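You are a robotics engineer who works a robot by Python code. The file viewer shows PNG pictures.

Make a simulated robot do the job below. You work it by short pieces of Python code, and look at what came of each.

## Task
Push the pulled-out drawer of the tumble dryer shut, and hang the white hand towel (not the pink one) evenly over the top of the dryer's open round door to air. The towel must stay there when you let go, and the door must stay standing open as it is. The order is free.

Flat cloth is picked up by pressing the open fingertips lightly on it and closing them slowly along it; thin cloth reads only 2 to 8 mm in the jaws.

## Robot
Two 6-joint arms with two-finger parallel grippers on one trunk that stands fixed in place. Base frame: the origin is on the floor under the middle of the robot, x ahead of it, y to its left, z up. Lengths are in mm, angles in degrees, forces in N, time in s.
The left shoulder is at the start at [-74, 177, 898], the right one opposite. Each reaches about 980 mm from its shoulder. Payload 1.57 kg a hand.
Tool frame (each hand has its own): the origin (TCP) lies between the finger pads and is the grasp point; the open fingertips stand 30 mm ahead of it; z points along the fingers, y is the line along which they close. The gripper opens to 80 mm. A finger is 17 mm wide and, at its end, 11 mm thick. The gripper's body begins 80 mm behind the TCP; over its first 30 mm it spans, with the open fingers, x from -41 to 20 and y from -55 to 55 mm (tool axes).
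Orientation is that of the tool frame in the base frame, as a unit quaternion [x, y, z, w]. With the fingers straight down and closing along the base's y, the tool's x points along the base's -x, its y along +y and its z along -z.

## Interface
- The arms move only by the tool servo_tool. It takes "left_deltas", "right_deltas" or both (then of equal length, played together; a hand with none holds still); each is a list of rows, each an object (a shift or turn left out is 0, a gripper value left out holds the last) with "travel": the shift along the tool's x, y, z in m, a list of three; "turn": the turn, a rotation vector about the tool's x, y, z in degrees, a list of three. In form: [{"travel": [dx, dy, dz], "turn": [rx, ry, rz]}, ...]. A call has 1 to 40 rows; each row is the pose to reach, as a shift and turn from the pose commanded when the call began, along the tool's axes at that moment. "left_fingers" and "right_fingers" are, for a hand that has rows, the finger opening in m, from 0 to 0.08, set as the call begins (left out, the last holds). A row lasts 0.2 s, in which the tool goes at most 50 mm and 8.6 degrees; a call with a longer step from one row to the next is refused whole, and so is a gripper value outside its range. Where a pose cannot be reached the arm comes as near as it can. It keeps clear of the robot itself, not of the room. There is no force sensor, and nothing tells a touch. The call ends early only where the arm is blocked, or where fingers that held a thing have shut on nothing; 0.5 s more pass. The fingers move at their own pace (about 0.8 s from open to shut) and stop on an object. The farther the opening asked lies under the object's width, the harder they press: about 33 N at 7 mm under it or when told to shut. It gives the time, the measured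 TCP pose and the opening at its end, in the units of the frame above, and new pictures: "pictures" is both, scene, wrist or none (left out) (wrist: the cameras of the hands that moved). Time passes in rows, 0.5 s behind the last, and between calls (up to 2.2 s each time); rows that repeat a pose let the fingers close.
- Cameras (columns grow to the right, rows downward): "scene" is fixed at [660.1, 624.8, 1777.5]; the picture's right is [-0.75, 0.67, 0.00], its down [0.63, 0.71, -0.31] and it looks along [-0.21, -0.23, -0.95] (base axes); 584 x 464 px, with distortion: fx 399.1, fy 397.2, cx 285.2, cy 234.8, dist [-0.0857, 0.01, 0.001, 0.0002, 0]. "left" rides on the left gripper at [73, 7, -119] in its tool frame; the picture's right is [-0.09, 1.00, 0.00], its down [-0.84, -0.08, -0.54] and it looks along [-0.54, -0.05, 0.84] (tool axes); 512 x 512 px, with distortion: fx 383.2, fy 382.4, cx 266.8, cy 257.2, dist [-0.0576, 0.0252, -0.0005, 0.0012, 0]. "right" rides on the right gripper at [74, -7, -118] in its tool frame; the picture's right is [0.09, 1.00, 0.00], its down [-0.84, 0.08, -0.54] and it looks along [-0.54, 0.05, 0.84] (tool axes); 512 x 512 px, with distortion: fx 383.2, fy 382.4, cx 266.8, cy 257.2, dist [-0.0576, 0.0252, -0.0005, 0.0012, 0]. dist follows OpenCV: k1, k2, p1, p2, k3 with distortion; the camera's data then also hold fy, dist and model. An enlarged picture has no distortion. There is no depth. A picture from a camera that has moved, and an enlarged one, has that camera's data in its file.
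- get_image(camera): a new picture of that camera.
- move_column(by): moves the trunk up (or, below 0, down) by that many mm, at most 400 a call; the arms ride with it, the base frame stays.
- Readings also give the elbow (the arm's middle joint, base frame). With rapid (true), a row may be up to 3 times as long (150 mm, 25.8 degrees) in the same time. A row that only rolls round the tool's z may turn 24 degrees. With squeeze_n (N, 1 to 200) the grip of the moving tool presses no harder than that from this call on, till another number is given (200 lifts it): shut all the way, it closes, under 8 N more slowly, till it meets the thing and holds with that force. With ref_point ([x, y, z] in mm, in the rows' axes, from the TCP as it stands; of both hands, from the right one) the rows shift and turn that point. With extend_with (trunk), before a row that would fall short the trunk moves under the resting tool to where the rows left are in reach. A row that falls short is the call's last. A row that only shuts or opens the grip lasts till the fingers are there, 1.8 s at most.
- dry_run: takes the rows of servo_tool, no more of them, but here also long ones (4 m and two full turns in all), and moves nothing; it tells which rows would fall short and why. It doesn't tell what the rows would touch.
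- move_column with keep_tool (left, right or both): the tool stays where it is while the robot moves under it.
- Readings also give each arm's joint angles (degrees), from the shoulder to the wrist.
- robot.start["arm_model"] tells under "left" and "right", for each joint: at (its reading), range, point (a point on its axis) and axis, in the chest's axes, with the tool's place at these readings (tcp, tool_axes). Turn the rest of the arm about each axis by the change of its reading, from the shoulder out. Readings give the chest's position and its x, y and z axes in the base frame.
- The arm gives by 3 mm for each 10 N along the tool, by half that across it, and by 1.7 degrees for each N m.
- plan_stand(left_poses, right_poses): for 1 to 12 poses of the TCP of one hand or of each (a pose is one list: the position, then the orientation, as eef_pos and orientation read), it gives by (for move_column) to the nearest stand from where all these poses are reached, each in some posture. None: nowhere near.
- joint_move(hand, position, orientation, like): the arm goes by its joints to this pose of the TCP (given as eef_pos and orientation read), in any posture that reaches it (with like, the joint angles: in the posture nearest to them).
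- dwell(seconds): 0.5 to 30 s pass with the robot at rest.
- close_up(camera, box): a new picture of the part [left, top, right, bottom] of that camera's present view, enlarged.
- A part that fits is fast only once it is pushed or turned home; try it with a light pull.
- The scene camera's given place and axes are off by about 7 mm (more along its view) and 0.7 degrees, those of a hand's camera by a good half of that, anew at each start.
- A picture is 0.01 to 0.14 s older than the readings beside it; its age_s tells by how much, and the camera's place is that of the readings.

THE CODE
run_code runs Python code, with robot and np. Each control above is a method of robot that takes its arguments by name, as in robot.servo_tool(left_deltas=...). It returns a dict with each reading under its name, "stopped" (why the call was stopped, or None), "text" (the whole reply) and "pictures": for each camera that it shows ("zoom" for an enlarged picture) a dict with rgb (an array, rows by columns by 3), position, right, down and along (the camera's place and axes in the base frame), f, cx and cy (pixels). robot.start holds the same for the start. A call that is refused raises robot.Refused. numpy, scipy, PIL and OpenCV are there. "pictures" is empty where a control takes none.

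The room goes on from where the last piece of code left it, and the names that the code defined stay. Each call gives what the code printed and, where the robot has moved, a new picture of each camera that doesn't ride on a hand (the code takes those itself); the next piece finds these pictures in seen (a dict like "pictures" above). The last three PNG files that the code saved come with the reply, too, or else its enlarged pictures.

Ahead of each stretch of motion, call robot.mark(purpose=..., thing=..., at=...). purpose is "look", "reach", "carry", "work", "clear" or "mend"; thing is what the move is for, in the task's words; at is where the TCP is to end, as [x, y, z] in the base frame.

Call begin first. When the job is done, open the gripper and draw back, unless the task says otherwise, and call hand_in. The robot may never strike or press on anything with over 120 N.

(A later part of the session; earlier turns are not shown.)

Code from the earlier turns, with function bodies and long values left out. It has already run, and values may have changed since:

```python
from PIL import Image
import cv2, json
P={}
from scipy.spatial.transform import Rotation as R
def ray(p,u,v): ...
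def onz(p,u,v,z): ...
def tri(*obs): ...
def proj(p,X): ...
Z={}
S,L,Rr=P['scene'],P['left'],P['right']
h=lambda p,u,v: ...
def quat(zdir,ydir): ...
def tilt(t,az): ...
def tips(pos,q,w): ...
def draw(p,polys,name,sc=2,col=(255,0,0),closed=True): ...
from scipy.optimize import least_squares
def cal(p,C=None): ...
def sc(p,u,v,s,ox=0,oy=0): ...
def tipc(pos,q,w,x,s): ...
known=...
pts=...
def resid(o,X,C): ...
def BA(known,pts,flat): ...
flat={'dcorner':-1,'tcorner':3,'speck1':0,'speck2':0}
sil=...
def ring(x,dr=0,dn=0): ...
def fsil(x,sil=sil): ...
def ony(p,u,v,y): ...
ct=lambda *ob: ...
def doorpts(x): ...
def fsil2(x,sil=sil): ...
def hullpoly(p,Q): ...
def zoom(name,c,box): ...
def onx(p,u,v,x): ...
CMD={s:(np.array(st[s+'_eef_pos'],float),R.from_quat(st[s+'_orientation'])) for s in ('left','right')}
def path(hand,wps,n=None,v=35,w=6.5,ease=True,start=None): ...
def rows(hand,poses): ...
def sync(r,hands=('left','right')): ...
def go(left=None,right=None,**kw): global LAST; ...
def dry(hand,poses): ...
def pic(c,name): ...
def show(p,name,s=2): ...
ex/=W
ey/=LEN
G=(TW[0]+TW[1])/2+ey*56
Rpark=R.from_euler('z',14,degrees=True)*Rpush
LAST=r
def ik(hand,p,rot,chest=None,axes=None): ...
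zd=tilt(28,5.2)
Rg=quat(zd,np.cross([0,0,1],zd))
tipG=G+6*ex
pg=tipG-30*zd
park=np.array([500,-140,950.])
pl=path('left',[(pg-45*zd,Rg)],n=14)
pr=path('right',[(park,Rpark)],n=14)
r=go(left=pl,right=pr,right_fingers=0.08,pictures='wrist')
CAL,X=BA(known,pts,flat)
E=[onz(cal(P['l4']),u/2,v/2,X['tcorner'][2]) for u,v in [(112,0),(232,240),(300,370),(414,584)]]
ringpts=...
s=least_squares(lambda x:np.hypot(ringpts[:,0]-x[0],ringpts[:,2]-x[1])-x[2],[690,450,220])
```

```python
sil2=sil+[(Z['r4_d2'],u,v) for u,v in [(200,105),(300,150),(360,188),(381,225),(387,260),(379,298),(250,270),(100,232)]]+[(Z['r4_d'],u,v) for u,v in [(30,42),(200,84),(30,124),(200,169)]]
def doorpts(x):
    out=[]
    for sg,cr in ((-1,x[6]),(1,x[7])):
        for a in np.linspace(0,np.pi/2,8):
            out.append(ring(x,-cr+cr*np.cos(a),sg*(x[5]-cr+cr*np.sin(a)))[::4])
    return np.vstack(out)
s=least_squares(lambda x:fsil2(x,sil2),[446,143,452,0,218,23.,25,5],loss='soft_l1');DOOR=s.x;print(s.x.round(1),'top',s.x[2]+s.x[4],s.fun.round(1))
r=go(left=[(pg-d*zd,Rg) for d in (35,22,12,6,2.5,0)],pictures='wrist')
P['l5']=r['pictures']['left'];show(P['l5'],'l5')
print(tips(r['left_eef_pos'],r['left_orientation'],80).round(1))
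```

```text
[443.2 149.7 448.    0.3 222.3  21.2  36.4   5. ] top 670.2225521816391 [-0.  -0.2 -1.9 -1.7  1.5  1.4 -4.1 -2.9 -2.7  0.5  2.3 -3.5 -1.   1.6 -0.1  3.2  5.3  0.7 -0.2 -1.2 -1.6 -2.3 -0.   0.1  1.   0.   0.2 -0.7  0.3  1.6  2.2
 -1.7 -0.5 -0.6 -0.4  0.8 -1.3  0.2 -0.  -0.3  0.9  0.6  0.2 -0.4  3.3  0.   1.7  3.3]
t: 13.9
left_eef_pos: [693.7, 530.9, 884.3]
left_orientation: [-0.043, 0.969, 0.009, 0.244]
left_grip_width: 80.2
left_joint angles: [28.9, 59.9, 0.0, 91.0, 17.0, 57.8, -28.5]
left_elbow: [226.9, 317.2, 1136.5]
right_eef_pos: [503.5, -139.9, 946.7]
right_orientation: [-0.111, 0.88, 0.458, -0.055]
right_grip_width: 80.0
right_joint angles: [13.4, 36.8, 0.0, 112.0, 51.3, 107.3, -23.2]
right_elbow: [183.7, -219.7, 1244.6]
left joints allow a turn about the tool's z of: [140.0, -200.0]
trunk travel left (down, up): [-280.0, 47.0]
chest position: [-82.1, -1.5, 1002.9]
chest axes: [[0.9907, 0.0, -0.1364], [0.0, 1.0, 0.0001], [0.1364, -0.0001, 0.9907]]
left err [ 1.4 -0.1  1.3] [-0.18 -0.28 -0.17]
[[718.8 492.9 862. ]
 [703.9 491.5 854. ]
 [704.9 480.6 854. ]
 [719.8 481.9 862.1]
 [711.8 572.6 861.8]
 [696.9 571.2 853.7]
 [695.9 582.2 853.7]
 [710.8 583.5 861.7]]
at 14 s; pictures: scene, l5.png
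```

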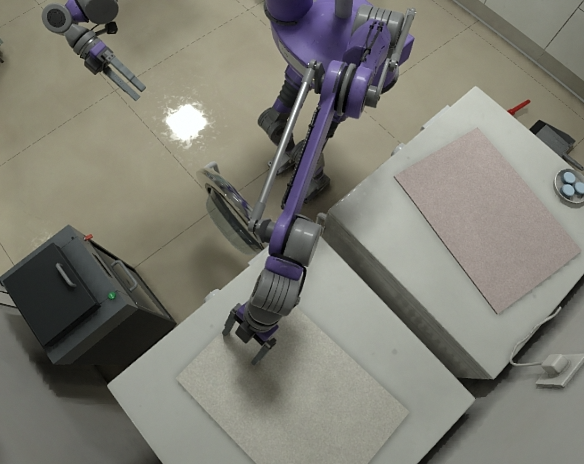

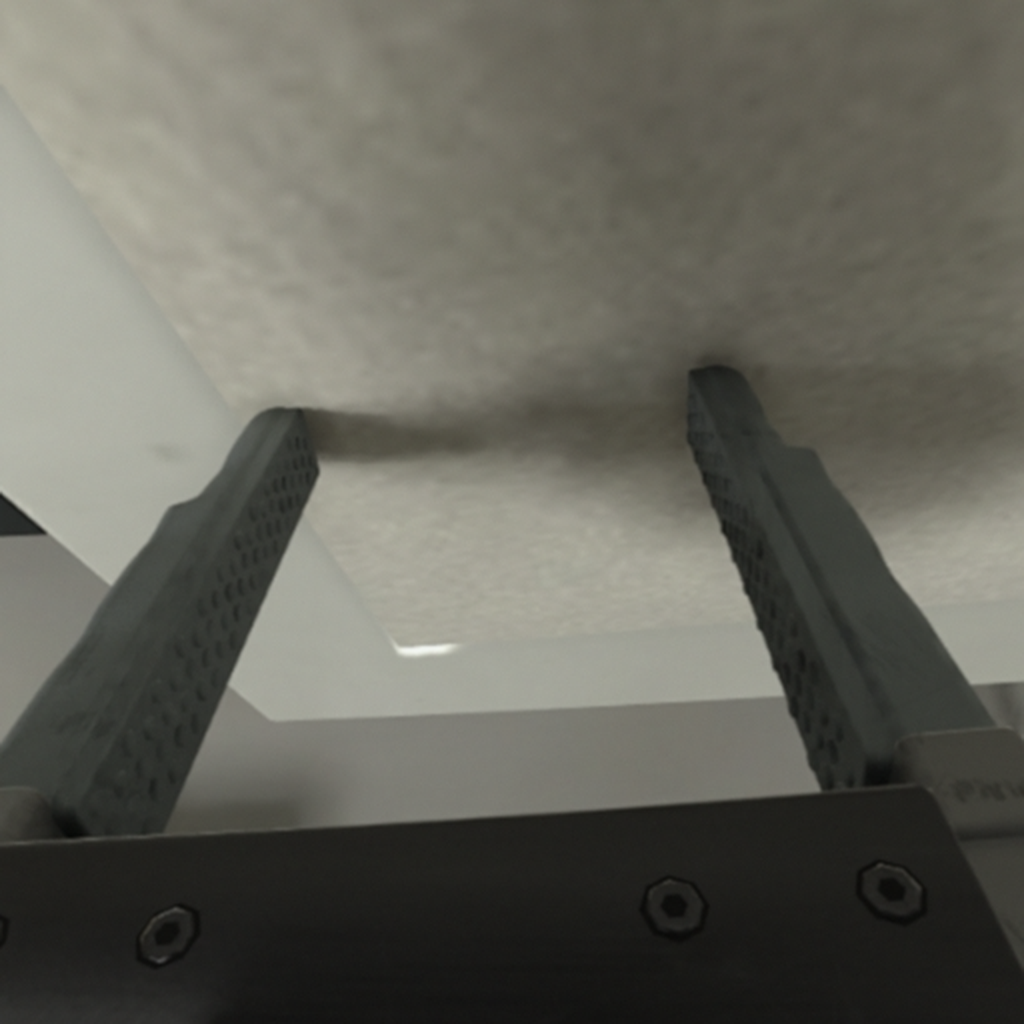

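```python
pg2=pg-[0,0,2.0]
r=go(left=[(pg2,Rg)]*9,left_fingers=0.0,squeeze_n=7.5,pictures='wrist')
P['l6']=r['pictures']['left'];show(P['l6'],'l6');zoom('s_t6','scene',[165,264,425,464]);
```

```text
t: 16.4
left_eef_pos: [693.3, 530.8, 884.4]
left_orientation: [-0.044, 0.969, 0.01, 0.243]
left_grip_width: 47.5
left_joint angles: [28.9, 60.0, 0.0, 91.0, 16.8, 57.8, -28.3]
left_elbow: [230.1, 317.9, 1134.9]
right_eef_pos: [503.4, -139.9, 946.7]
right_orientation: [-0.111, 0.88, 0.458, -0.055]
right_grip_width: 80.0
right_joint angles: [13.4, 36.8, 0.0, 112.0, 51.3, 107.3, -23.2]
right_elbow: [183.7, -219.7, 1244.6]
left joints allow a turn about the tool's z of: [140.0, -200.0]
trunk travel left (down, up): [-280.0, 47.0]
chest position: [-82.2, -1.6, 1002.9]
chest axes: [[0.9907, 0.0, -0.1363], [0.0, 1.0, 0.0002], [0.1363, -0.0002, 0.9907]]
left err [ 1.  -0.2  3.4] [-0.1  -0.16 -0.03]
at 16 s; pictures: scene, l6.png, s_t6.png
```

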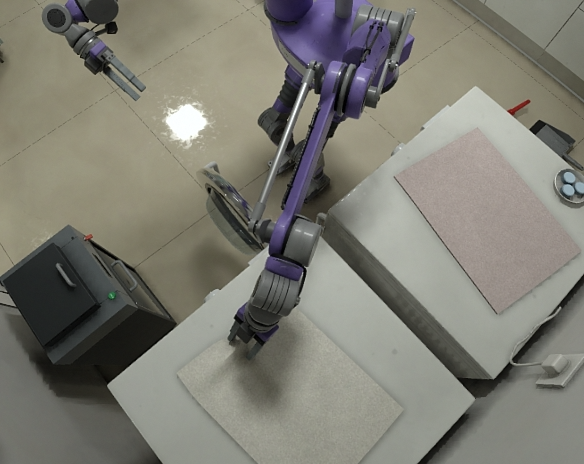

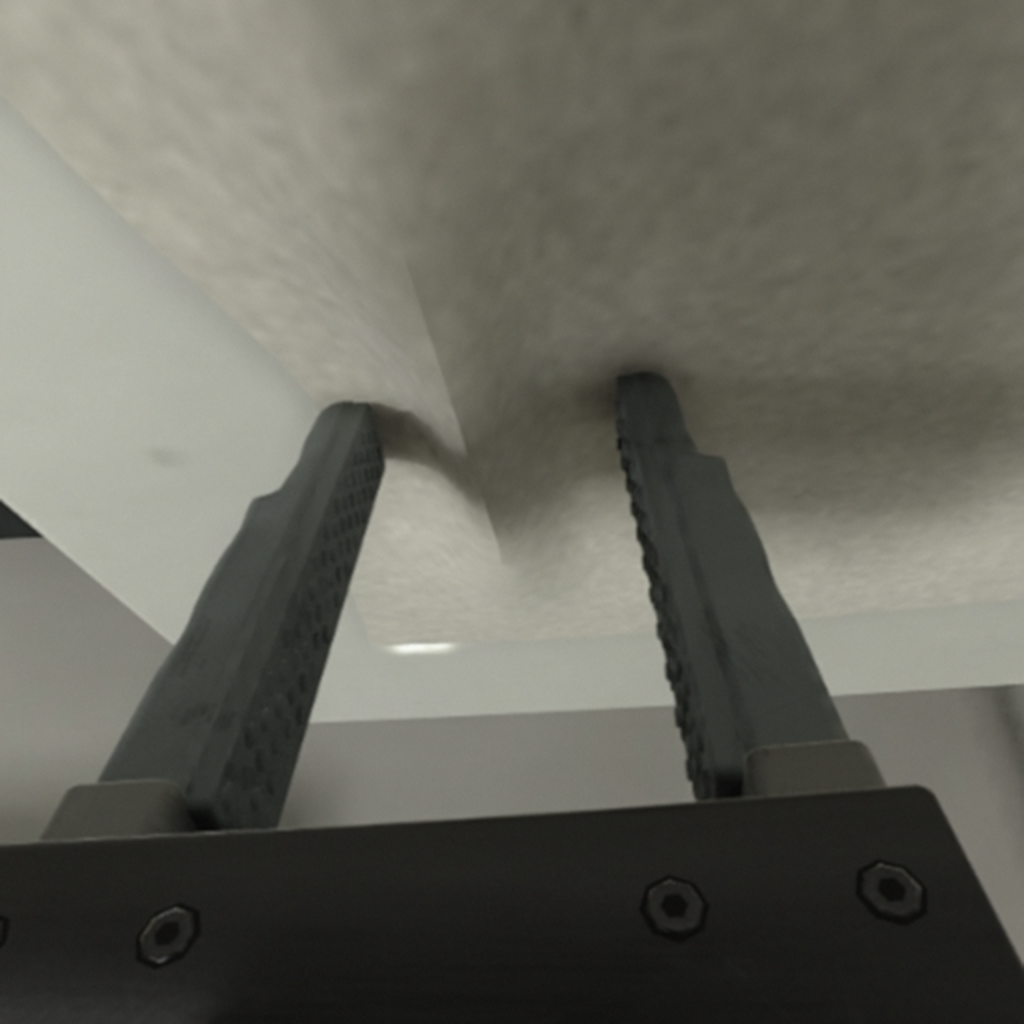

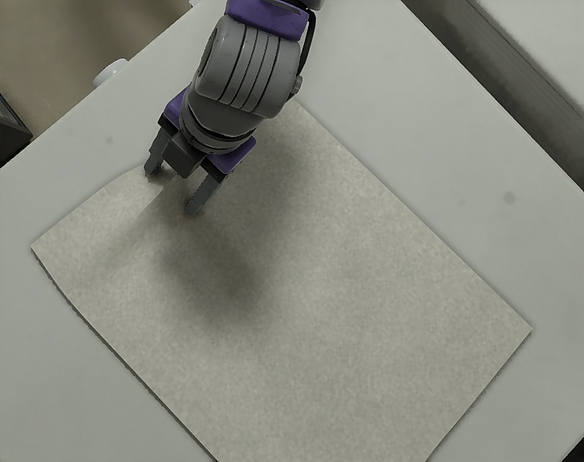

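```python
r=go(left=[(pg2,Rg)]*4,left_fingers=0.0,squeeze_n=30,pictures='wrist')
P['l7']=r['pictures']['left'];show(P['l7'],'l7');zoom('s_t7','scene',[165,264,425,464]);
```

```text
t: 17.6
left_eef_pos: [693.4, 530.9, 884.0]
left_orientation: [-0.045, 0.968, 0.012, 0.245]
left_grip_width: 5.3
left_joint angles: [28.9, 59.8, 0.0, 91.3, 16.9, 57.5, -28.2]
left_elbow: [229.9, 321.1, 1131.4]
right_eef_pos: [503.3, -140.0, 946.8]
right_orientation: [-0.111, 0.88, 0.458, -0.055]
right_grip_width: 80.0
right_joint angles: [13.4, 36.8, 0.0, 112.0, 51.3, 107.3, -23.2]
right_elbow: [183.7, -219.7, 1244.6]
left joints allow a turn about the tool's z of: [140.0, -200.0]
trunk travel left (down, up): [-280.0, 47.0]
chest position: [-82.4, -1.7, 1002.9]
chest axes: [[0.9907, 0.0, -0.1361], [0.0, 1.0, 0.0003], [0.1361, -0.0003, 0.9907]]
left err [ 1.1 -0.1  3. ] [ 0.11 -0.4   0.14]
at 18 s; pictures: scene, l7.png, s_t7.png
```

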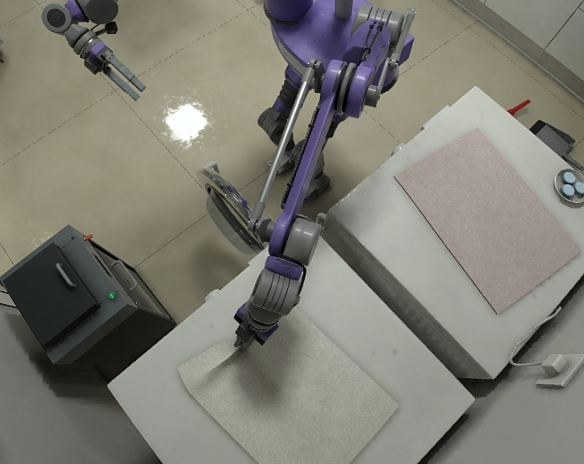

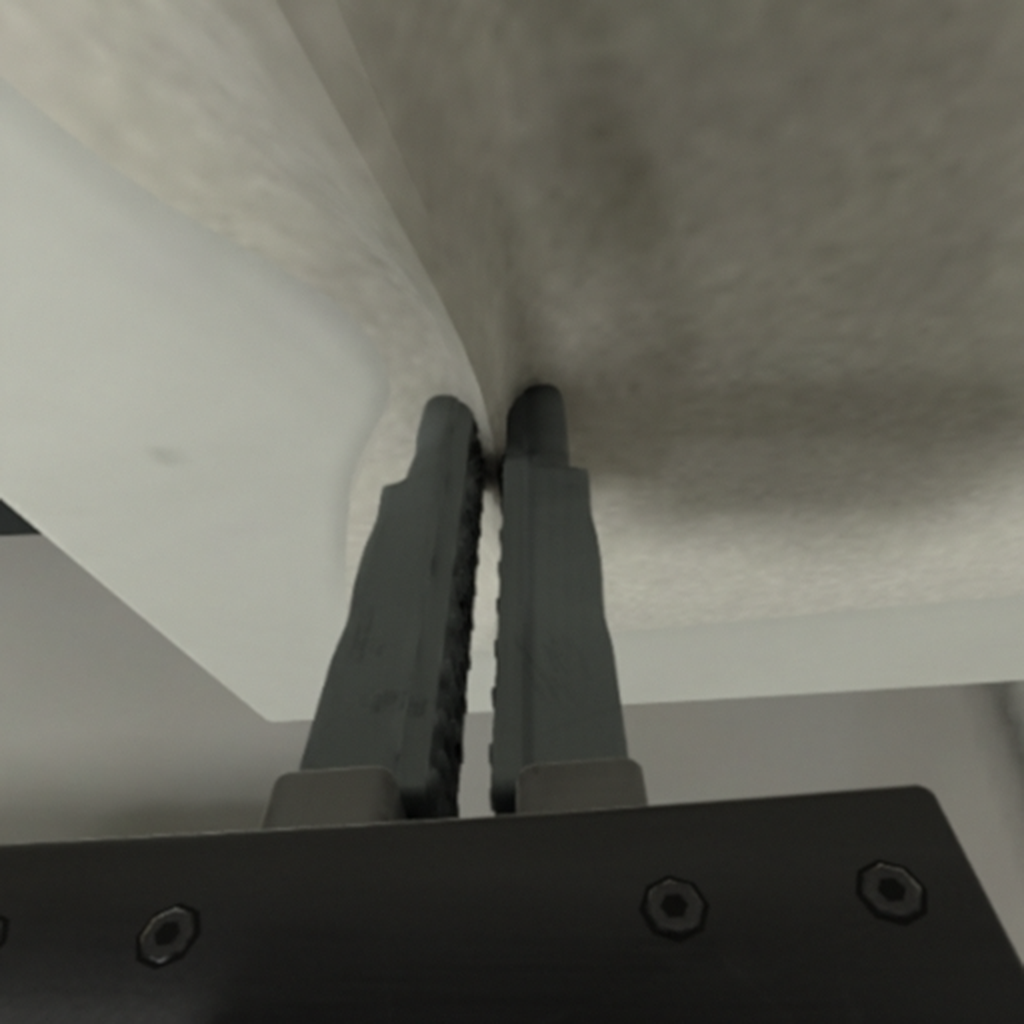

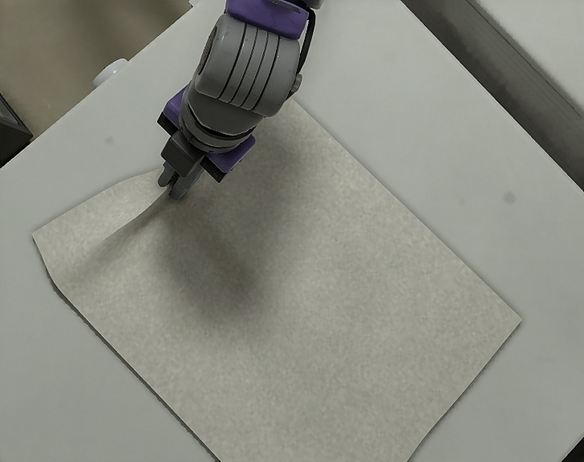

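```python
R0=quat(tilt(28,0),[0,1,0])
def Rl(yaw,phi): return R.from_euler('z',yaw,degrees=True)*R.from_euler('x',phi,degrees=True)*R0
wps=[((668,528,950),Rl(5,0)),((610,505,1100),Rl(-3,8)),((560,440,1225),Rl(-25,16)),((545,340,1265),Rl(-55,22)),((560,230,1235),Rl(-82,25)),((580,162,1150),Rl(-90,25))]
pl=path('left',wps,v=28,w=5);print(len(pl))
for p,q in pl[::2]: print(p.round(),ik('left',p,q))
dry('left',pl);
```

```text
32
[689. 531. 890.] [ 29.1  59.3  90.8  17.   58.  -28.7 635.2]
[674. 529. 933.] [ 29.9  53.6  88.6  17.5  58.2 -29.6 629.6]
[655. 525. 984.] [ 30.5  47.1  85.3  17.2  57.9 -32.4 623.7]
[ 636.  518. 1035.] [ 30.9  41.   81.3  16.4  57.3 -36.  619.6]
[ 616.  509. 1085.] [ 31.   35.7  76.5  15.6  56.5 -39.3 618.6]
[ 596.  494. 1135.] [ 31.5  30.9  71.   17.3  56.1 -47.5 620.2]
[ 575.  469. 1188.] [ 31.6  26.5  64.4  19.8  56.  -57.2 624.3]
[ 560.  441. 1224.] [ 30.9  23.2  59.6  21.8  56.  -66.1 627. ]
[ 553.  413. 1243.] [ 30.3  21.   57.5  25.8  57.1 -76.7 626.9]
[ 548.  381. 1258.] [ 29.1  19.2  55.8  29.2  58.7 -86.5 626.6]
[ 545.  347. 1265.] [ 27.2  17.6  55.4  31.8  60.3 -95.2 624.5]
[ 547.  309. 1262.] [  24.6   16.6   56.6   34.3   62.6 -102.9  620.3]
[ 553.  268. 1251.] [  21.1   16.3   58.9   36.    64.8 -109.5  614.9]
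[ 560.  229. 1235.] [  17.7   16.9   61.8   37.3   67.2 -115.7  610.3]
[ 569.  194. 1201.] [  13.8   16.3   68.1   36.8   67.1 -115.8  593.8]
[ 578.  167. 1159.] [  10.8   16.7   75.6   36.5   67.2 -116.1  575. ]
every row is in reach
at 18 s; pictures: scene
```

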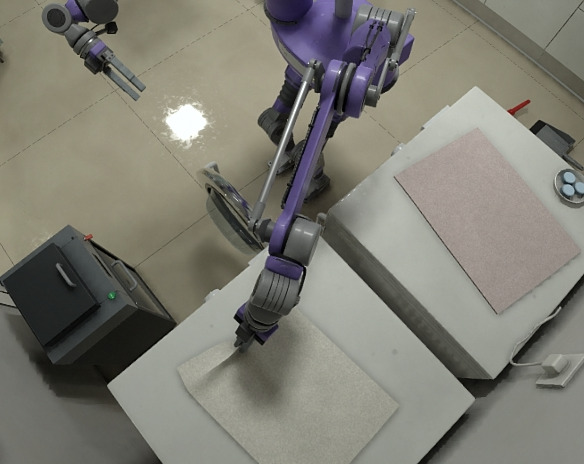

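```python
robot.mark(purpose='carry',thing='white hand towel',at=[372,160,580])
r=go(left=path('left',wps[:3],v=30,w=5),pictures='wrist')
P['l8']=r['pictures']['left'];show(P['l8'],'l8');show(pic('right','r8'),'r8');zoom('s_t8','scene',[120,180,380,400]);
```

```text
t: 21.0
left_eef_pos: [559.3, 438.5, 1225.5]
left_orientation: [0.24, 0.932, 0.079, 0.262]
left_grip_width: 4.0
left_joint angles: [30.6, 22.6, 0.0, 59.4, 21.6, 55.9, -66.1]
left_elbow: [103.4, 240.7, 1296.1]
right_eef_pos: [503.8, -139.7, 946.6]
right_orientation: [-0.111, 0.88, 0.458, -0.055]
right_grip_width: 80.0
right_joint angles: [13.4, 36.8, 0.0, 112.0, 51.3, 107.3, -23.2]
right_elbow: [183.7, -219.7, 1244.6]
left joints allow a turn about the tool's z of: [100.0, -240.0]
trunk travel left (down, up): [-280.0, 47.0]
chest position: [-81.9, -1.3, 1002.9]
chest axes: [[0.9906, 0.0, -0.1367], [0.0, 1.0, -0.0001], [0.1367, 0.0001, 0.9906]]
left err [-0.7 -1.5  0.5] [-0.11  0.18  0.1 ]
at 22 s; pictures: scene, l8.png, r8.png, s_t8.png
```

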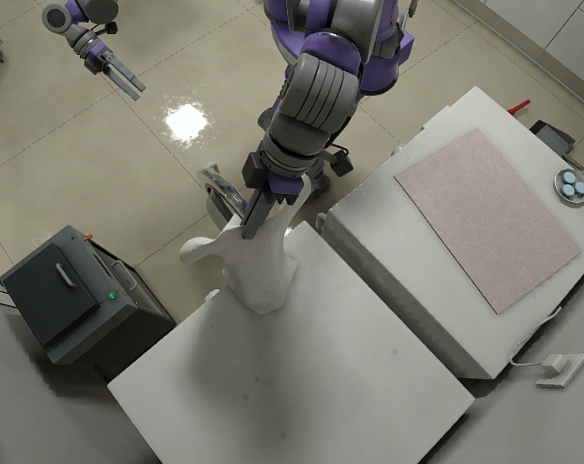

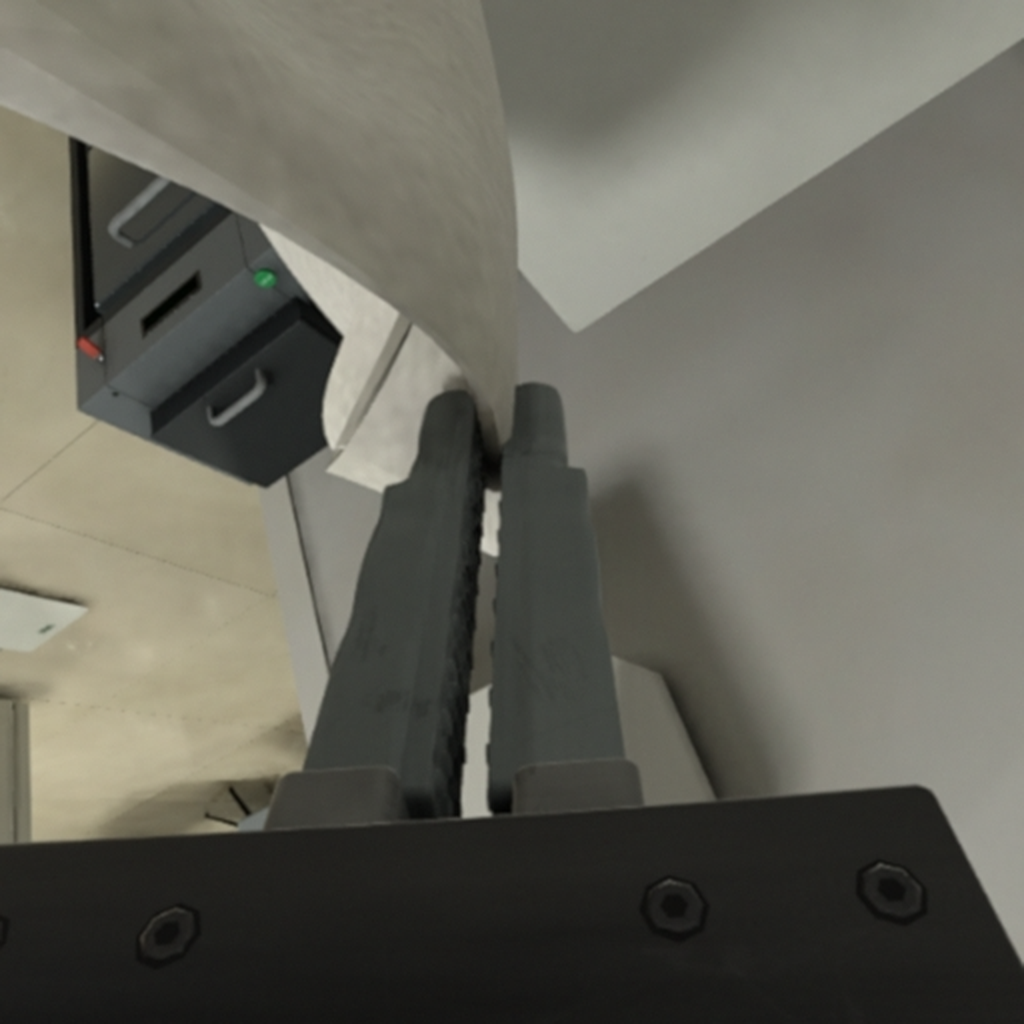

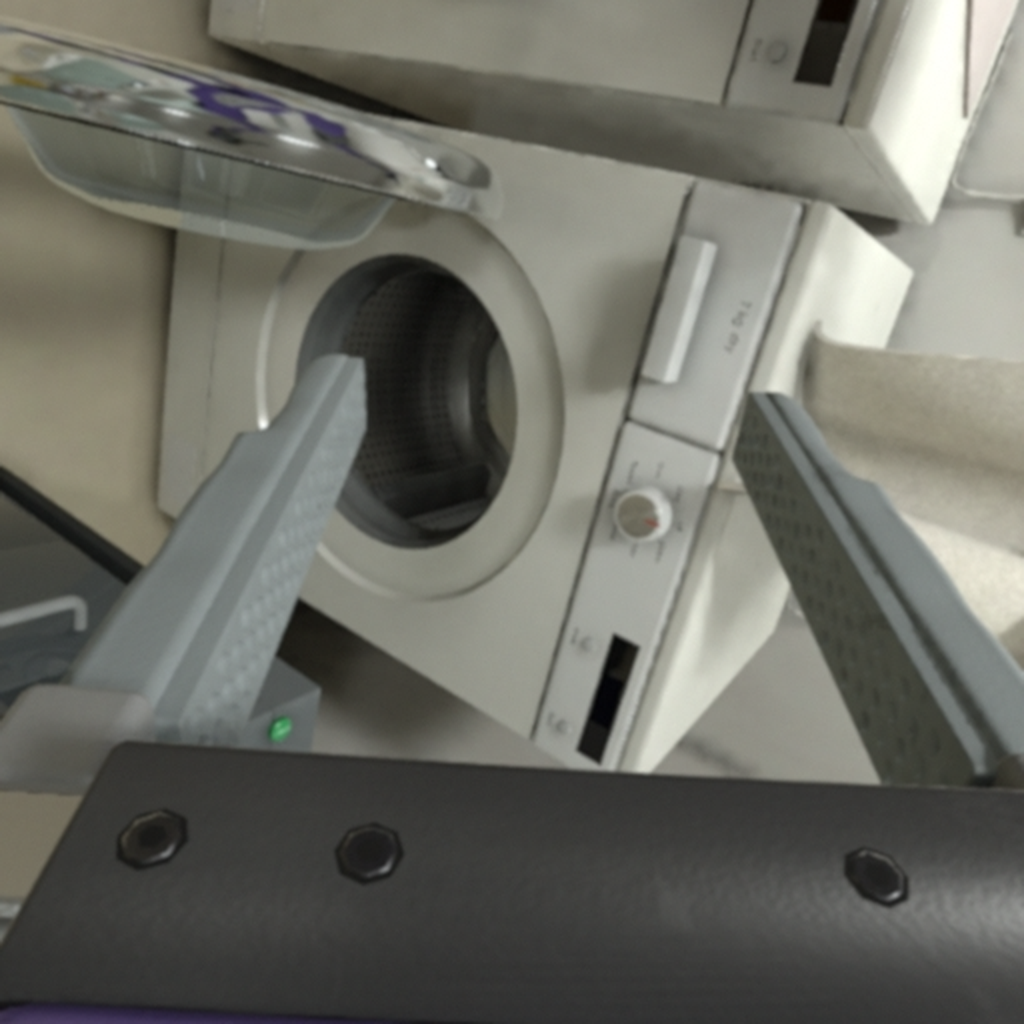

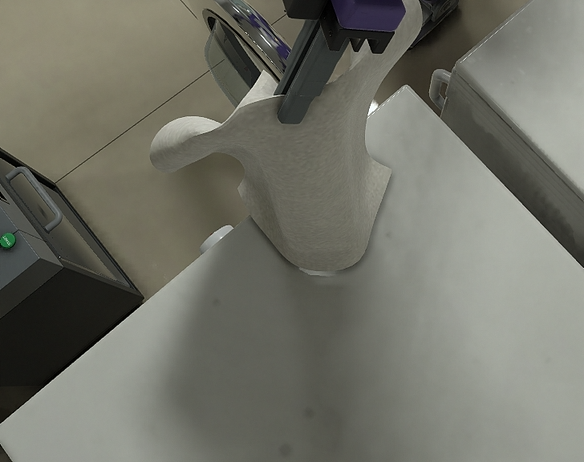

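```python
wp2=[((550,400,1258),Rl(-40,19)),((545,330,1268),Rl(-60,22)),((562,225,1235),Rl(-84,25)),((590,165,1130),Rl(-90,25))]
pl=path('left',wp2,v=25,w=5);print(len(pl))
r=go(left=pl,pictures='wrist')
P['l9']=r['pictures']['left'];show(P['l9'],'l9');show(pic('right','r9'),'r9');zoom('s_t9','scene',[60,110,320,330]);
```

```text
19
t: 27.6
left_eef_pos: [590.3, 164.3, 1130.1]
left_orientation: [0.706, 0.633, -0.02, 0.316]
left_grip_width: 3.9
left_joint angles: [10.1, 18.6, 0.0, 79.9, 36.5, 67.3, -116.1]
left_elbow: [100.6, 195.7, 1302.2]
right_eef_pos: [503.8, -139.7, 946.6]
right_orientation: [-0.111, 0.88, 0.458, -0.055]
right_grip_width: 80.0
right_joint angles: [13.4, 36.8, 0.0, 112.0, 51.3, 107.3, -23.2]
right_elbow: [183.7, -219.7, 1244.6]
left joints allow a turn about the tool's z of: [50.0, -280.0]
trunk travel left (down, up): [-280.0, 47.0]
chest position: [-81.9, -1.4, 1002.9]
chest axes: [[0.9906, 0.0, -0.1367], [0.0, 1.0, 0.0], [0.1367, 0.0, 0.9906]]
left err [ 0.3 -0.7  0.1] [-0.18  0.09  0.02]
at 29 s; pictures: scene, l9.png, r9.png, s_t9.png
```

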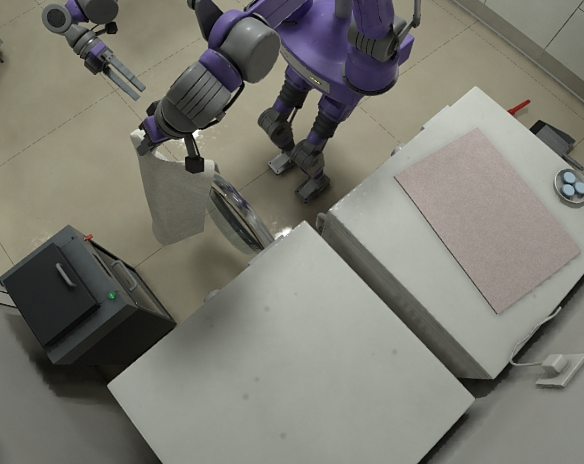

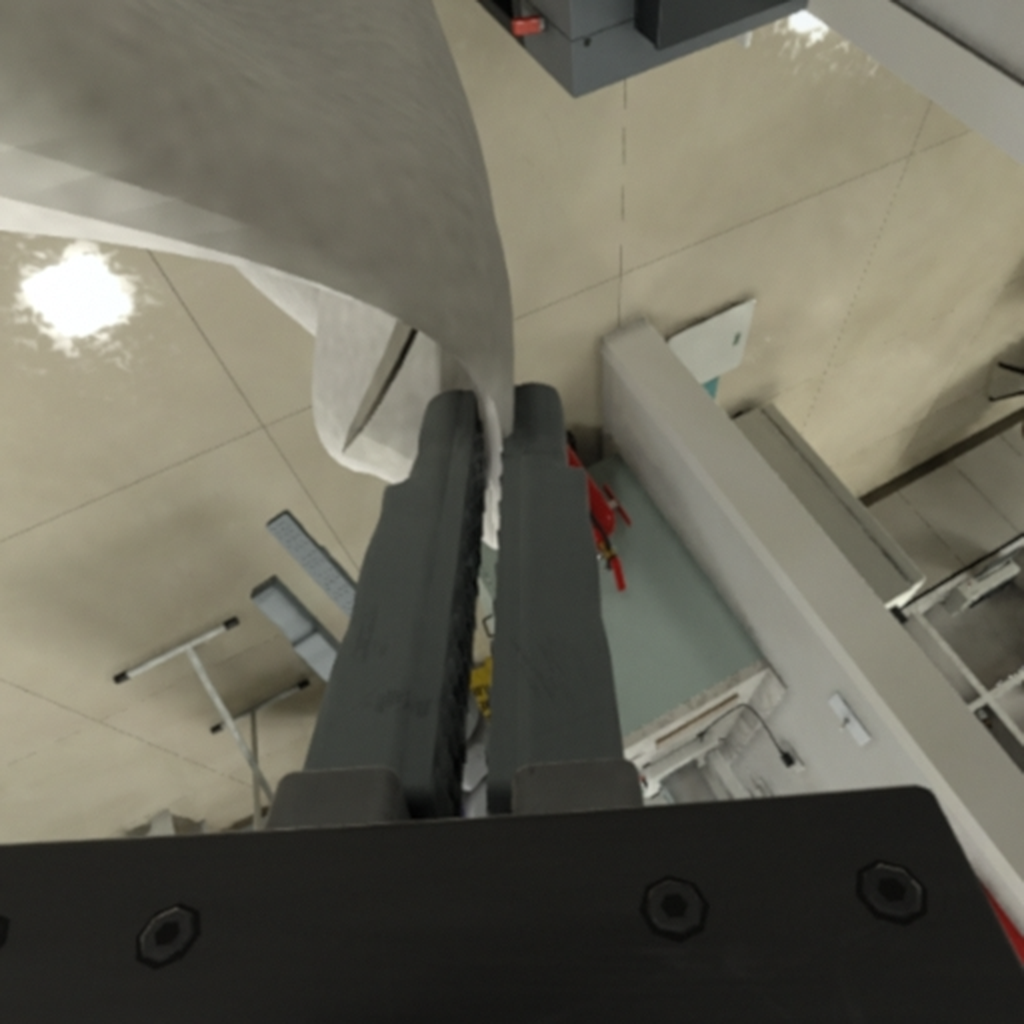

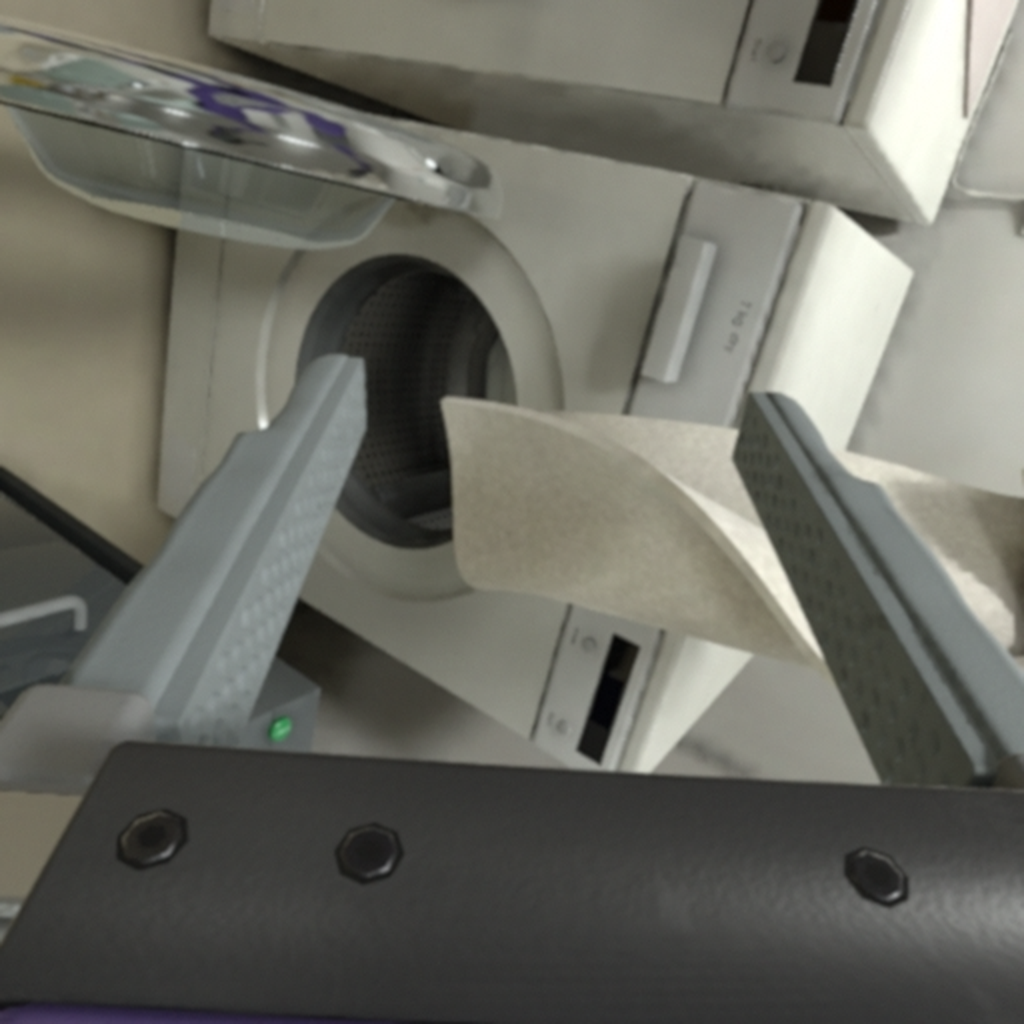

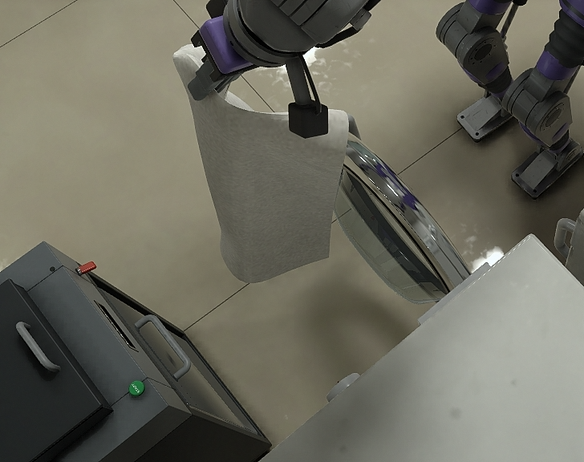

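```python
for z in (745,760,775):
    print(z,'r',[onz(cal(P['r9']),u/2,v/2,z).round() for u,v in [(442,398),(470,586)]],'s',[onz(cal(Z['s_t9']),u,v,z).round() for u,v in [(329,257),(255,282),(235,276),(220,250)]])
print('tip',CMD['left'][0]+CMD['left'][1].apply([0,0,30]))
for z in (1050,1080,1110):
    print(z,[onz(cal(Z['s_t9']),u,v,z).round() for u,v in [(347,112),(175,55)]])
print(ct((Z['s_t9'],185,47),h(P['l9'],345,462)))
print('bowl',[ony(Z['r4_d'],u,v,150) for u,v in [(378,215),(345,252),(320,260)]])
zoom('s_t9b','scene',[115,115,235,255]);zoom('r9b','right',[200,130,512,400]);
```

```text
745 r [array([567.,  94., 745.]), array([716., 173., 745.])] s [array([590., 220., 745.]), array([686., 183., 745.]), array([701., 159., 745.]), array([694., 116., 745.])]
760 r [array([561.,  74., 760.]), array([702., 149., 760.])] s [array([591., 226., 760.]), array([685., 190., 760.]), array([700., 166., 760.]), array([694., 123., 760.])]
775 r [array([555.,  54., 775.]), array([687., 124., 775.])] s [array([592., 232., 775.]), array([685., 196., 775.]), array([699., 172., 775.]), array([693., 130., 775.])]
tip [ 601.19449331  150.91585312 1105.99333163]
1050 [array([ 503.,  229., 1050.]), array([ 595.,   60., 1050.])]
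1080 [array([ 509.,  245., 1080.]), array([ 598.,   84., 1080.])]
1110 [array([ 516.,  261., 1110.]), array([ 600.,  107., 1110.])]
(array([571.1,  17.2, 997.4]), [5.0, 5.0])
bowl [array([466.7, 150. , 632.9]), array([498.1, 150. , 606.6]), array([509.2, 150. , 582. ])]
at 31 s; pictures: s_t9b.png, r9b.png
```

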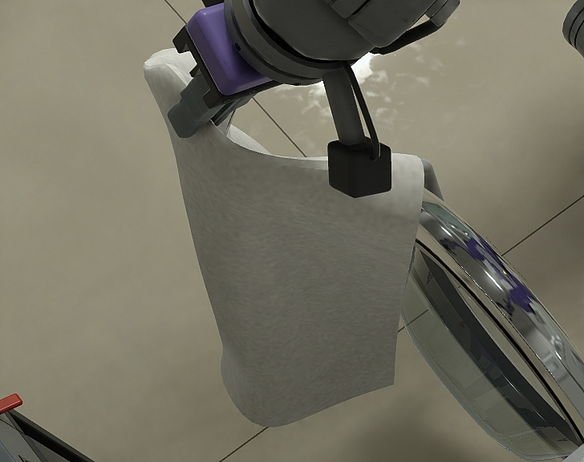

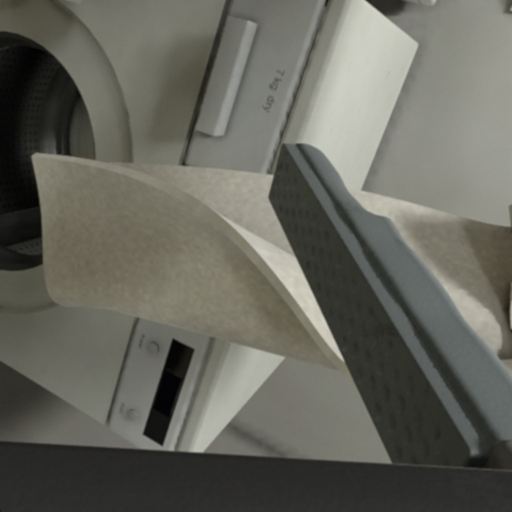

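```python
import time, scipy.sparse as sp
class Cloth:
    def __init__(s,B=2e-4,mu=0.6,nx=15,ny=21,ksh=0.3,seed=0):
        s.nx,s.ny=nx,ny;s.mu=mu
        u,v=np.meshgrid(np.linspace(-.15,.15,nx),np.linspace(0,.417,ny),indexing='ij');s.uv=np.c_[u.ravel(),v.ravel()]
        N=nx*ny;I=np.arange(N).reshape(nx,ny);s.I=I;s.m=0.05/N
        e=[np.c_[I[:-1].ravel(),I[1:].ravel()],np.c_[I[:,:-1].ravel(),I[:,1:].ravel()],np.c_[I[:-1,:-1].ravel(),I[1:,1:].ravel()],np.c_[I[1:,:-1].ravel(),I[:-1,1:].ravel()]]
        s.k=np.concatenate([np.full(len(a),k) for a,k in zip(e,[150,150,150*ksh,150*ksh])]);e=np.vstack(e)
        n=len(e);s.D=sp.csr_matrix((np.r_[np.ones(n),-np.ones(n)],(np.r_[np.arange(n),np.arange(n)],np.r_[e[:,1],e[:,0]])),(n,N));s.DT=s.D.T.tocsr()
        s.L=np.linalg.norm(s.D@s.uv,axis=1);hx=.3/(nx-1);hy=.417/(ny-1)
        d1=lambda n:sp.diags([-1,1],[0,1],(n-1,n),dtype=float);d2=lambda n:sp.diags([1,-2,1],[0,1,2],(n-2,n),dtype=float)
        A=sp.kron(d2(nx),sp.eye(ny))/hx**2;Bm=sp.kron(sp.eye(nx),d2(ny))/hy**2;Cm=sp.kron(d1(nx),d1(ny))/hx/hy
        s.K=(B*hx*hy*(A.T@A+Bm.T@Bm+2*Cm.T@Cm)).tocsr()
        s.pin=I[nx//2,[1,2,3,4]];s.v=np.zeros((N,3))
        s.loc=R0.inv().apply(np.array([[0,-.006,0],[0,-.003,.02],[0,.017,.02],[0,.006,.002]]))+[0,0,.03]
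        s.pin=I[nx//2,[2,3,4]];s.loc=R0.inv().apply(np.array([[-.005,-.004,0.006],[-.005,0,.0265],[-.005,.004,0.006]]))+[0,0,.03]
    def init(s,p,rot):
        ap=p/1000+rot.apply(s.loc[1]);v=s.uv[:,1]-s.uv[s.pin[1],1];u=s.uv[:,0]
        s.x=ap+np.c_[np.where(v<0,v*.6,0)-2*u*u,-u,np.where(v<0,v*.8,-v)]
    @staticmethod
    def sdf(x):
        n=x[:,0]-.444;dy=x[:,1]-.148;dz=x[:,2]-.45;r=np.hypot(dy,dz)+1e-9
        cr=np.where(n<0,.022,.006);qa=np.abs(n)-(.022-cr);qb=r-(.221-cr)
        a=np.maximum(qa,0);b=np.maximum(qb,0);l=np.hypot(a,b)+1e-9;d1=l-cr;na=np.sign(n)*a/l;nb=b/l
        a=np.maximum(n-.018,0);b=np.maximum(r-.128,0);l=np.hypot(a,b)+1e-9;d2=np.where(n>0.01,l-.05,1)
        w=d2<d1;na=np.where(w,a/l,na);nb=np.where(w,b/l,nb)
        return np.minimum(d1,d2)-.005,np.c_[na,nb*dy/r,nb*dz/r]
    def run(s,poses,T=0.2,damp=3.,dt=5e-4):
        for ps in poses:
            n=int(T/dt)
            if ps is not None: vp=(ps[0]/1000+ps[1].apply(s.loc)-s.x[s.pin])/T
            for i in range(n):
                d=s.D@s.x;l=np.sqrt((d*d).sum(1));f=-(s.DT@(d*(s.k*(1-s.L/l))[:,None]))-s.K@(s.x+0.003*s.v)
                v=s.v*(1-damp*dt)+f*(dt/s.m);v[:,2]-=9.81*dt
                idx=np.nonzero((np.abs(s.x[:,0]-.467)<.055)&(s.x[:,2]<.68))[0]
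                if len(idx):
                    ds,nn=s.sdf(s.x[idx]);c=ds<0
                    if c.any():
                        j=idx[c];nn=nn[c];vn=(v[j]*nn).sum(1);imp=np.maximum(-vn-ds[c]*50,0);vt=v[j]-vn[:,None]*nn;lt=np.linalg.norm(vt,axis=1)+1e-12
                        v[j]=vt*np.maximum(0,1-s.mu*imp/lt)[:,None]+(vn+imp)[:,None]*nn
                if ps is not None: v[s.pin]=vp
                s.v=v;s.x=s.x+v*dt
    def img(s,txt=''):
        im=np.full((660,260,3),255,np.uint8);Xg=s.x.reshape(s.nx,s.ny,3)*1000;zc=max(Xg[...,2].max()+20,800)
        for k,(a,b,c0,c1) in enumerate([(0,2,450,zc-220),(1,2,148,zc-220),(0,1,450,148)]):
            f=lambda Q:np.c_[130+(Q[:,a]-c0)/2,110+220*k-(Q[:,b]-c1)/2].round().astype(np.int32)
            cv2.polylines(im,[f(ring(DOOR,0,22)),f(ring(DOOR,0,-22))],True,(160,160,160),1)
            for i in range(s.nx):cv2.polylines(im,[f(Xg[i])],False,(255,0,0) if i==0 else (0,0,255) if i==s.nx-1 else (0,150,0),1,cv2.LINE_AA)
            for j in range(0,s.ny,2):cv2.polylines(im,[f(Xg[:,j])],False,(0,0,0),1,cv2.LINE_AA)
        cv2.putText(im,txt,(3,12),0,.4,(0,0,0));return im
t0=time.time();ims=[];H={}
for B in (0.7e-4,1.5e-4,3e-4,6e-4):
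    c=Cloth(B);c.init(*CMD['left']);c.run([CMD['left']],T=2.5,damp=5);H[B]=c
    print(B,(c.x[[c.I[0,-1],c.I[7,-1],c.I[-1,-1],c.I[0,0],c.I[-1,0]]]*1000).round().tolist());ims.append(c.img(str(B)))
print(time.time()-t0);Image.fromarray(np.hstack(ims)).save('a.png')
```

```text
7e-05 [[567.0, 125.0, 747.0], [682.0, 156.0, 784.0], [567.0, 187.0, 747.0], [602.0, 226.0, 994.0], [602.0, 86.0, 994.0]]
0.00015 [[598.0, 204.0, 747.0], [710.0, 156.0, 792.0], [598.0, 108.0, 747.0], [529.0, 240.0, 1004.0], [529.0, 72.0, 1004.0]]
0.0003 [[622.0, 301.0, 774.0], [587.0, 156.0, 776.0], [622.0, 11.0, 774.0], [497.0, 247.0, 1033.0], [497.0, 64.0, 1033.0]]
0.0006 [[621.0, 305.0, 776.0], [603.0, 156.0, 776.0], [621.0, 7.0, 776.0], [503.0, 268.0, 1056.0], [503.0, 44.0, 1056.0]]
1.2869064807891846
at 31 s; pictures: a.png
```

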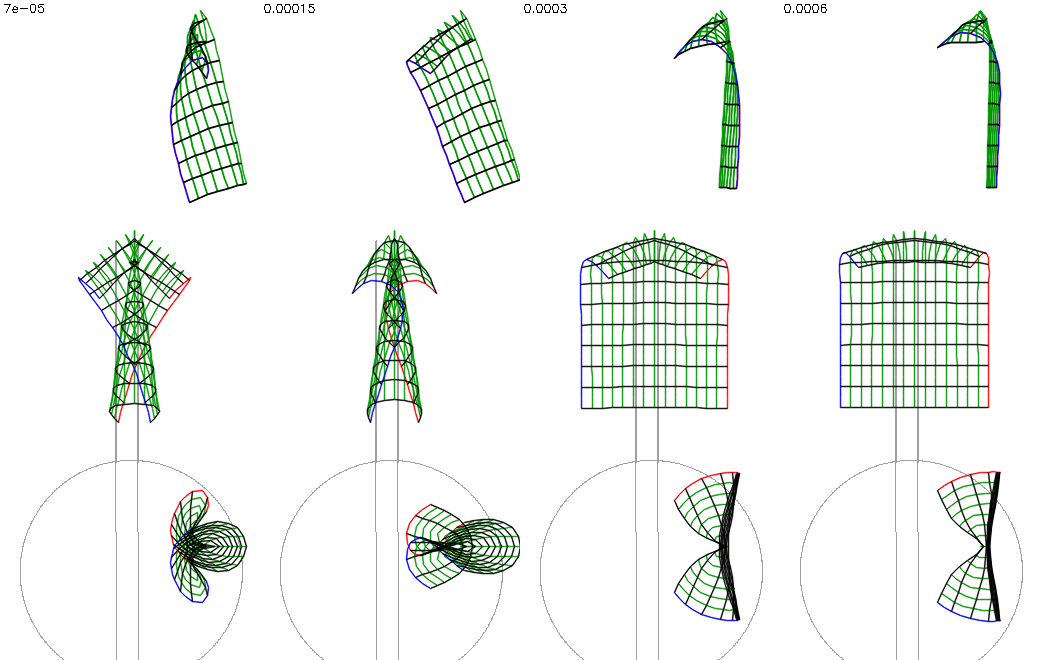

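```python
import copy
def cimg(s,txt=''):
    out=[];Xg=s.x.reshape(s.nx,s.ny,3)*1000;zc=max(Xg[...,2].max()+20,800)
    for k,(a,b,c0,c1) in enumerate([(0,2,450,zc-220),(1,2,148,zc-220),(0,1,450,148)]):
        im=np.full((220,260,3),255,np.uint8)
        f=lambda Q:np.c_[130+(Q[:,a]-c0)/2,110-(Q[:,b]-c1)/2].round().astype(np.int32)
        cv2.polylines(im,[f(ring(DOOR,0,22)),f(ring(DOOR,0,-22)),f(ring(DOOR,-90,66))],True,(160,160,160),1)
        for i in range(s.nx):cv2.polylines(im,[f(Xg[i])],False,(255,0,0) if i==0 else (0,0,255) if i==s.nx-1 else (0,150,0),1,cv2.LINE_AA)
        for j in range(0,s.ny,2):cv2.polylines(im,[f(Xg[:,j])],False,(0,0,0),1,cv2.LINE_AA)
        out.append(im)
    im=np.vstack(out);cv2.putText(im,txt,(3,12),0,.4,(0,0,0));return im
H2={}
for B in (2e-4,2.5e-4,3e-4,3.5e-4,4e-4):
    c=Cloth(B);c.x=H[1.5e-4].x.copy();c.run([CMD['left']],T=4,damp=5);H2[B]=c
    print(B,(c.x[[c.I[0,-1],c.I[7,-1],c.I[-1,-1],c.I[0,0],c.I[-1,0],c.I[0,10]]]*1000).round().tolist())
```

```text
0.0002 [[601.0, 220.0, 749.0], [711.0, 156.0, 792.0], [601.0, 92.0, 749.0], [550.0, 265.0, 1016.0], [550.0, 47.0, 1016.0], [523.0, 172.0, 936.0]]
0.00025 [[602.0, 229.0, 751.0], [709.0, 156.0, 791.0], [602.0, 83.0, 751.0], [558.0, 275.0, 1023.0], [558.0, 37.0, 1023.0], [522.0, 185.0, 938.0]]
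0.0003 [[603.0, 237.0, 752.0], [707.0, 156.0, 791.0], [603.0, 75.0, 752.0], [567.0, 282.0, 1029.0], [567.0, 30.0, 1029.0], [522.0, 197.0, 940.0]]
0.00035 [[602.0, 244.0, 754.0], [704.0, 156.0, 790.0], [602.0, 67.0, 754.0], [577.0, 288.0, 1036.0], [577.0, 23.0, 1036.0], [522.0, 209.0, 943.0]]
0.0004 [[602.0, 251.0, 756.0], [700.0, 156.0, 788.0], [602.0, 61.0, 756.0], [586.0, 293.0, 1042.0], [586.0, 18.0, 1042.0], [523.0, 220.0, 946.0]]
at 31 s; pictures: none, as the robot has not moved
```

```python
def tp(x,z,phi,y=143,yaw=-90):
    q=Rl(yaw,phi);return (np.array([x,y,z],float)-q.apply([0,0,30]),q)
def score(c):
    x=c.x*1000;near=x[:,0]<444
    mid=x[c.I[7]];k=np.argmax(mid[:,2]);
    return 'near %.2f low n/f %.0f %.0f y %.0f..%.0f'%(near.mean(),x[near,2].min() if near.any() else 0,x[~near,2].min() if (~near).any() else 0,x[c.I[-1,10],1],x[c.I[0,10],1])
def trial(wps,mu,B=3e-4,v=22,snap=6,c0=None,start=None):
    c=copy.deepcopy(c0 or H2[B]);c.mu=mu;pl=path('left',wps,v=v,w=5,start=start);ims=[]
    ks=set(np.linspace(len(pl)*.45,len(pl)-1,snap-1).round().astype(int))
    for i,p in enumerate(pl):
        c.run([p])
        if i in ks: ims.append(cimg(c,str(p[0].round())))
    c.run([pl[-1]],T=1);a=score(c);c.run([None],T=2.5);ims.append(cimg(c,'released'))
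    print(mu,len(pl),a,'|',score(c));return np.hstack(ims),c
A=[tp(605,900,25),tp(590,780,25),tp(520,775,25),tp(444,770,30),tp(385,700,38),tp(385,600,45)]
Bw=[tp(450,1080,20),tp(310,950,15),tp(310,790,10),tp(380,775,5),tp(444,770,0),tp(515,725,-10),tp(540,620,-20)]
for nm,wp in (('A',A),('B',Bw)):
    for mu in (0.3,1.0,0.6):
        im,c=trial(wp,mu)
    Image.fromarray(im).save(nm+'.png')
```

```text
0.3 33 near 0.43 low n/f 512 460 y -3..296 | near 0.43 low n/f 511 459 y -4..297
1.0 33 near 0.38 low n/f 527 438 y -2..297 | near 0.38 low n/f 536 438 y -2..298
0.6 33 near 0.38 low n/f 525 441 y -2..298 | near 0.38 low n/f 536 438 y -2..298
0.3 41 near 0.52 low n/f 464 530 y -2..298 | near 0.52 low n/f 461 510 y -2..298
1.0 41 near 0.57 low n/f 442 534 y -2..298 | near 0.57 low n/f 443 524 y -2..298
0.6 41 near 0.52 low n/f 460 531 y -2..298 | near 0.56 low n/f 458 514 y -2..298
at 31 s; pictures: A.png, B.png
```

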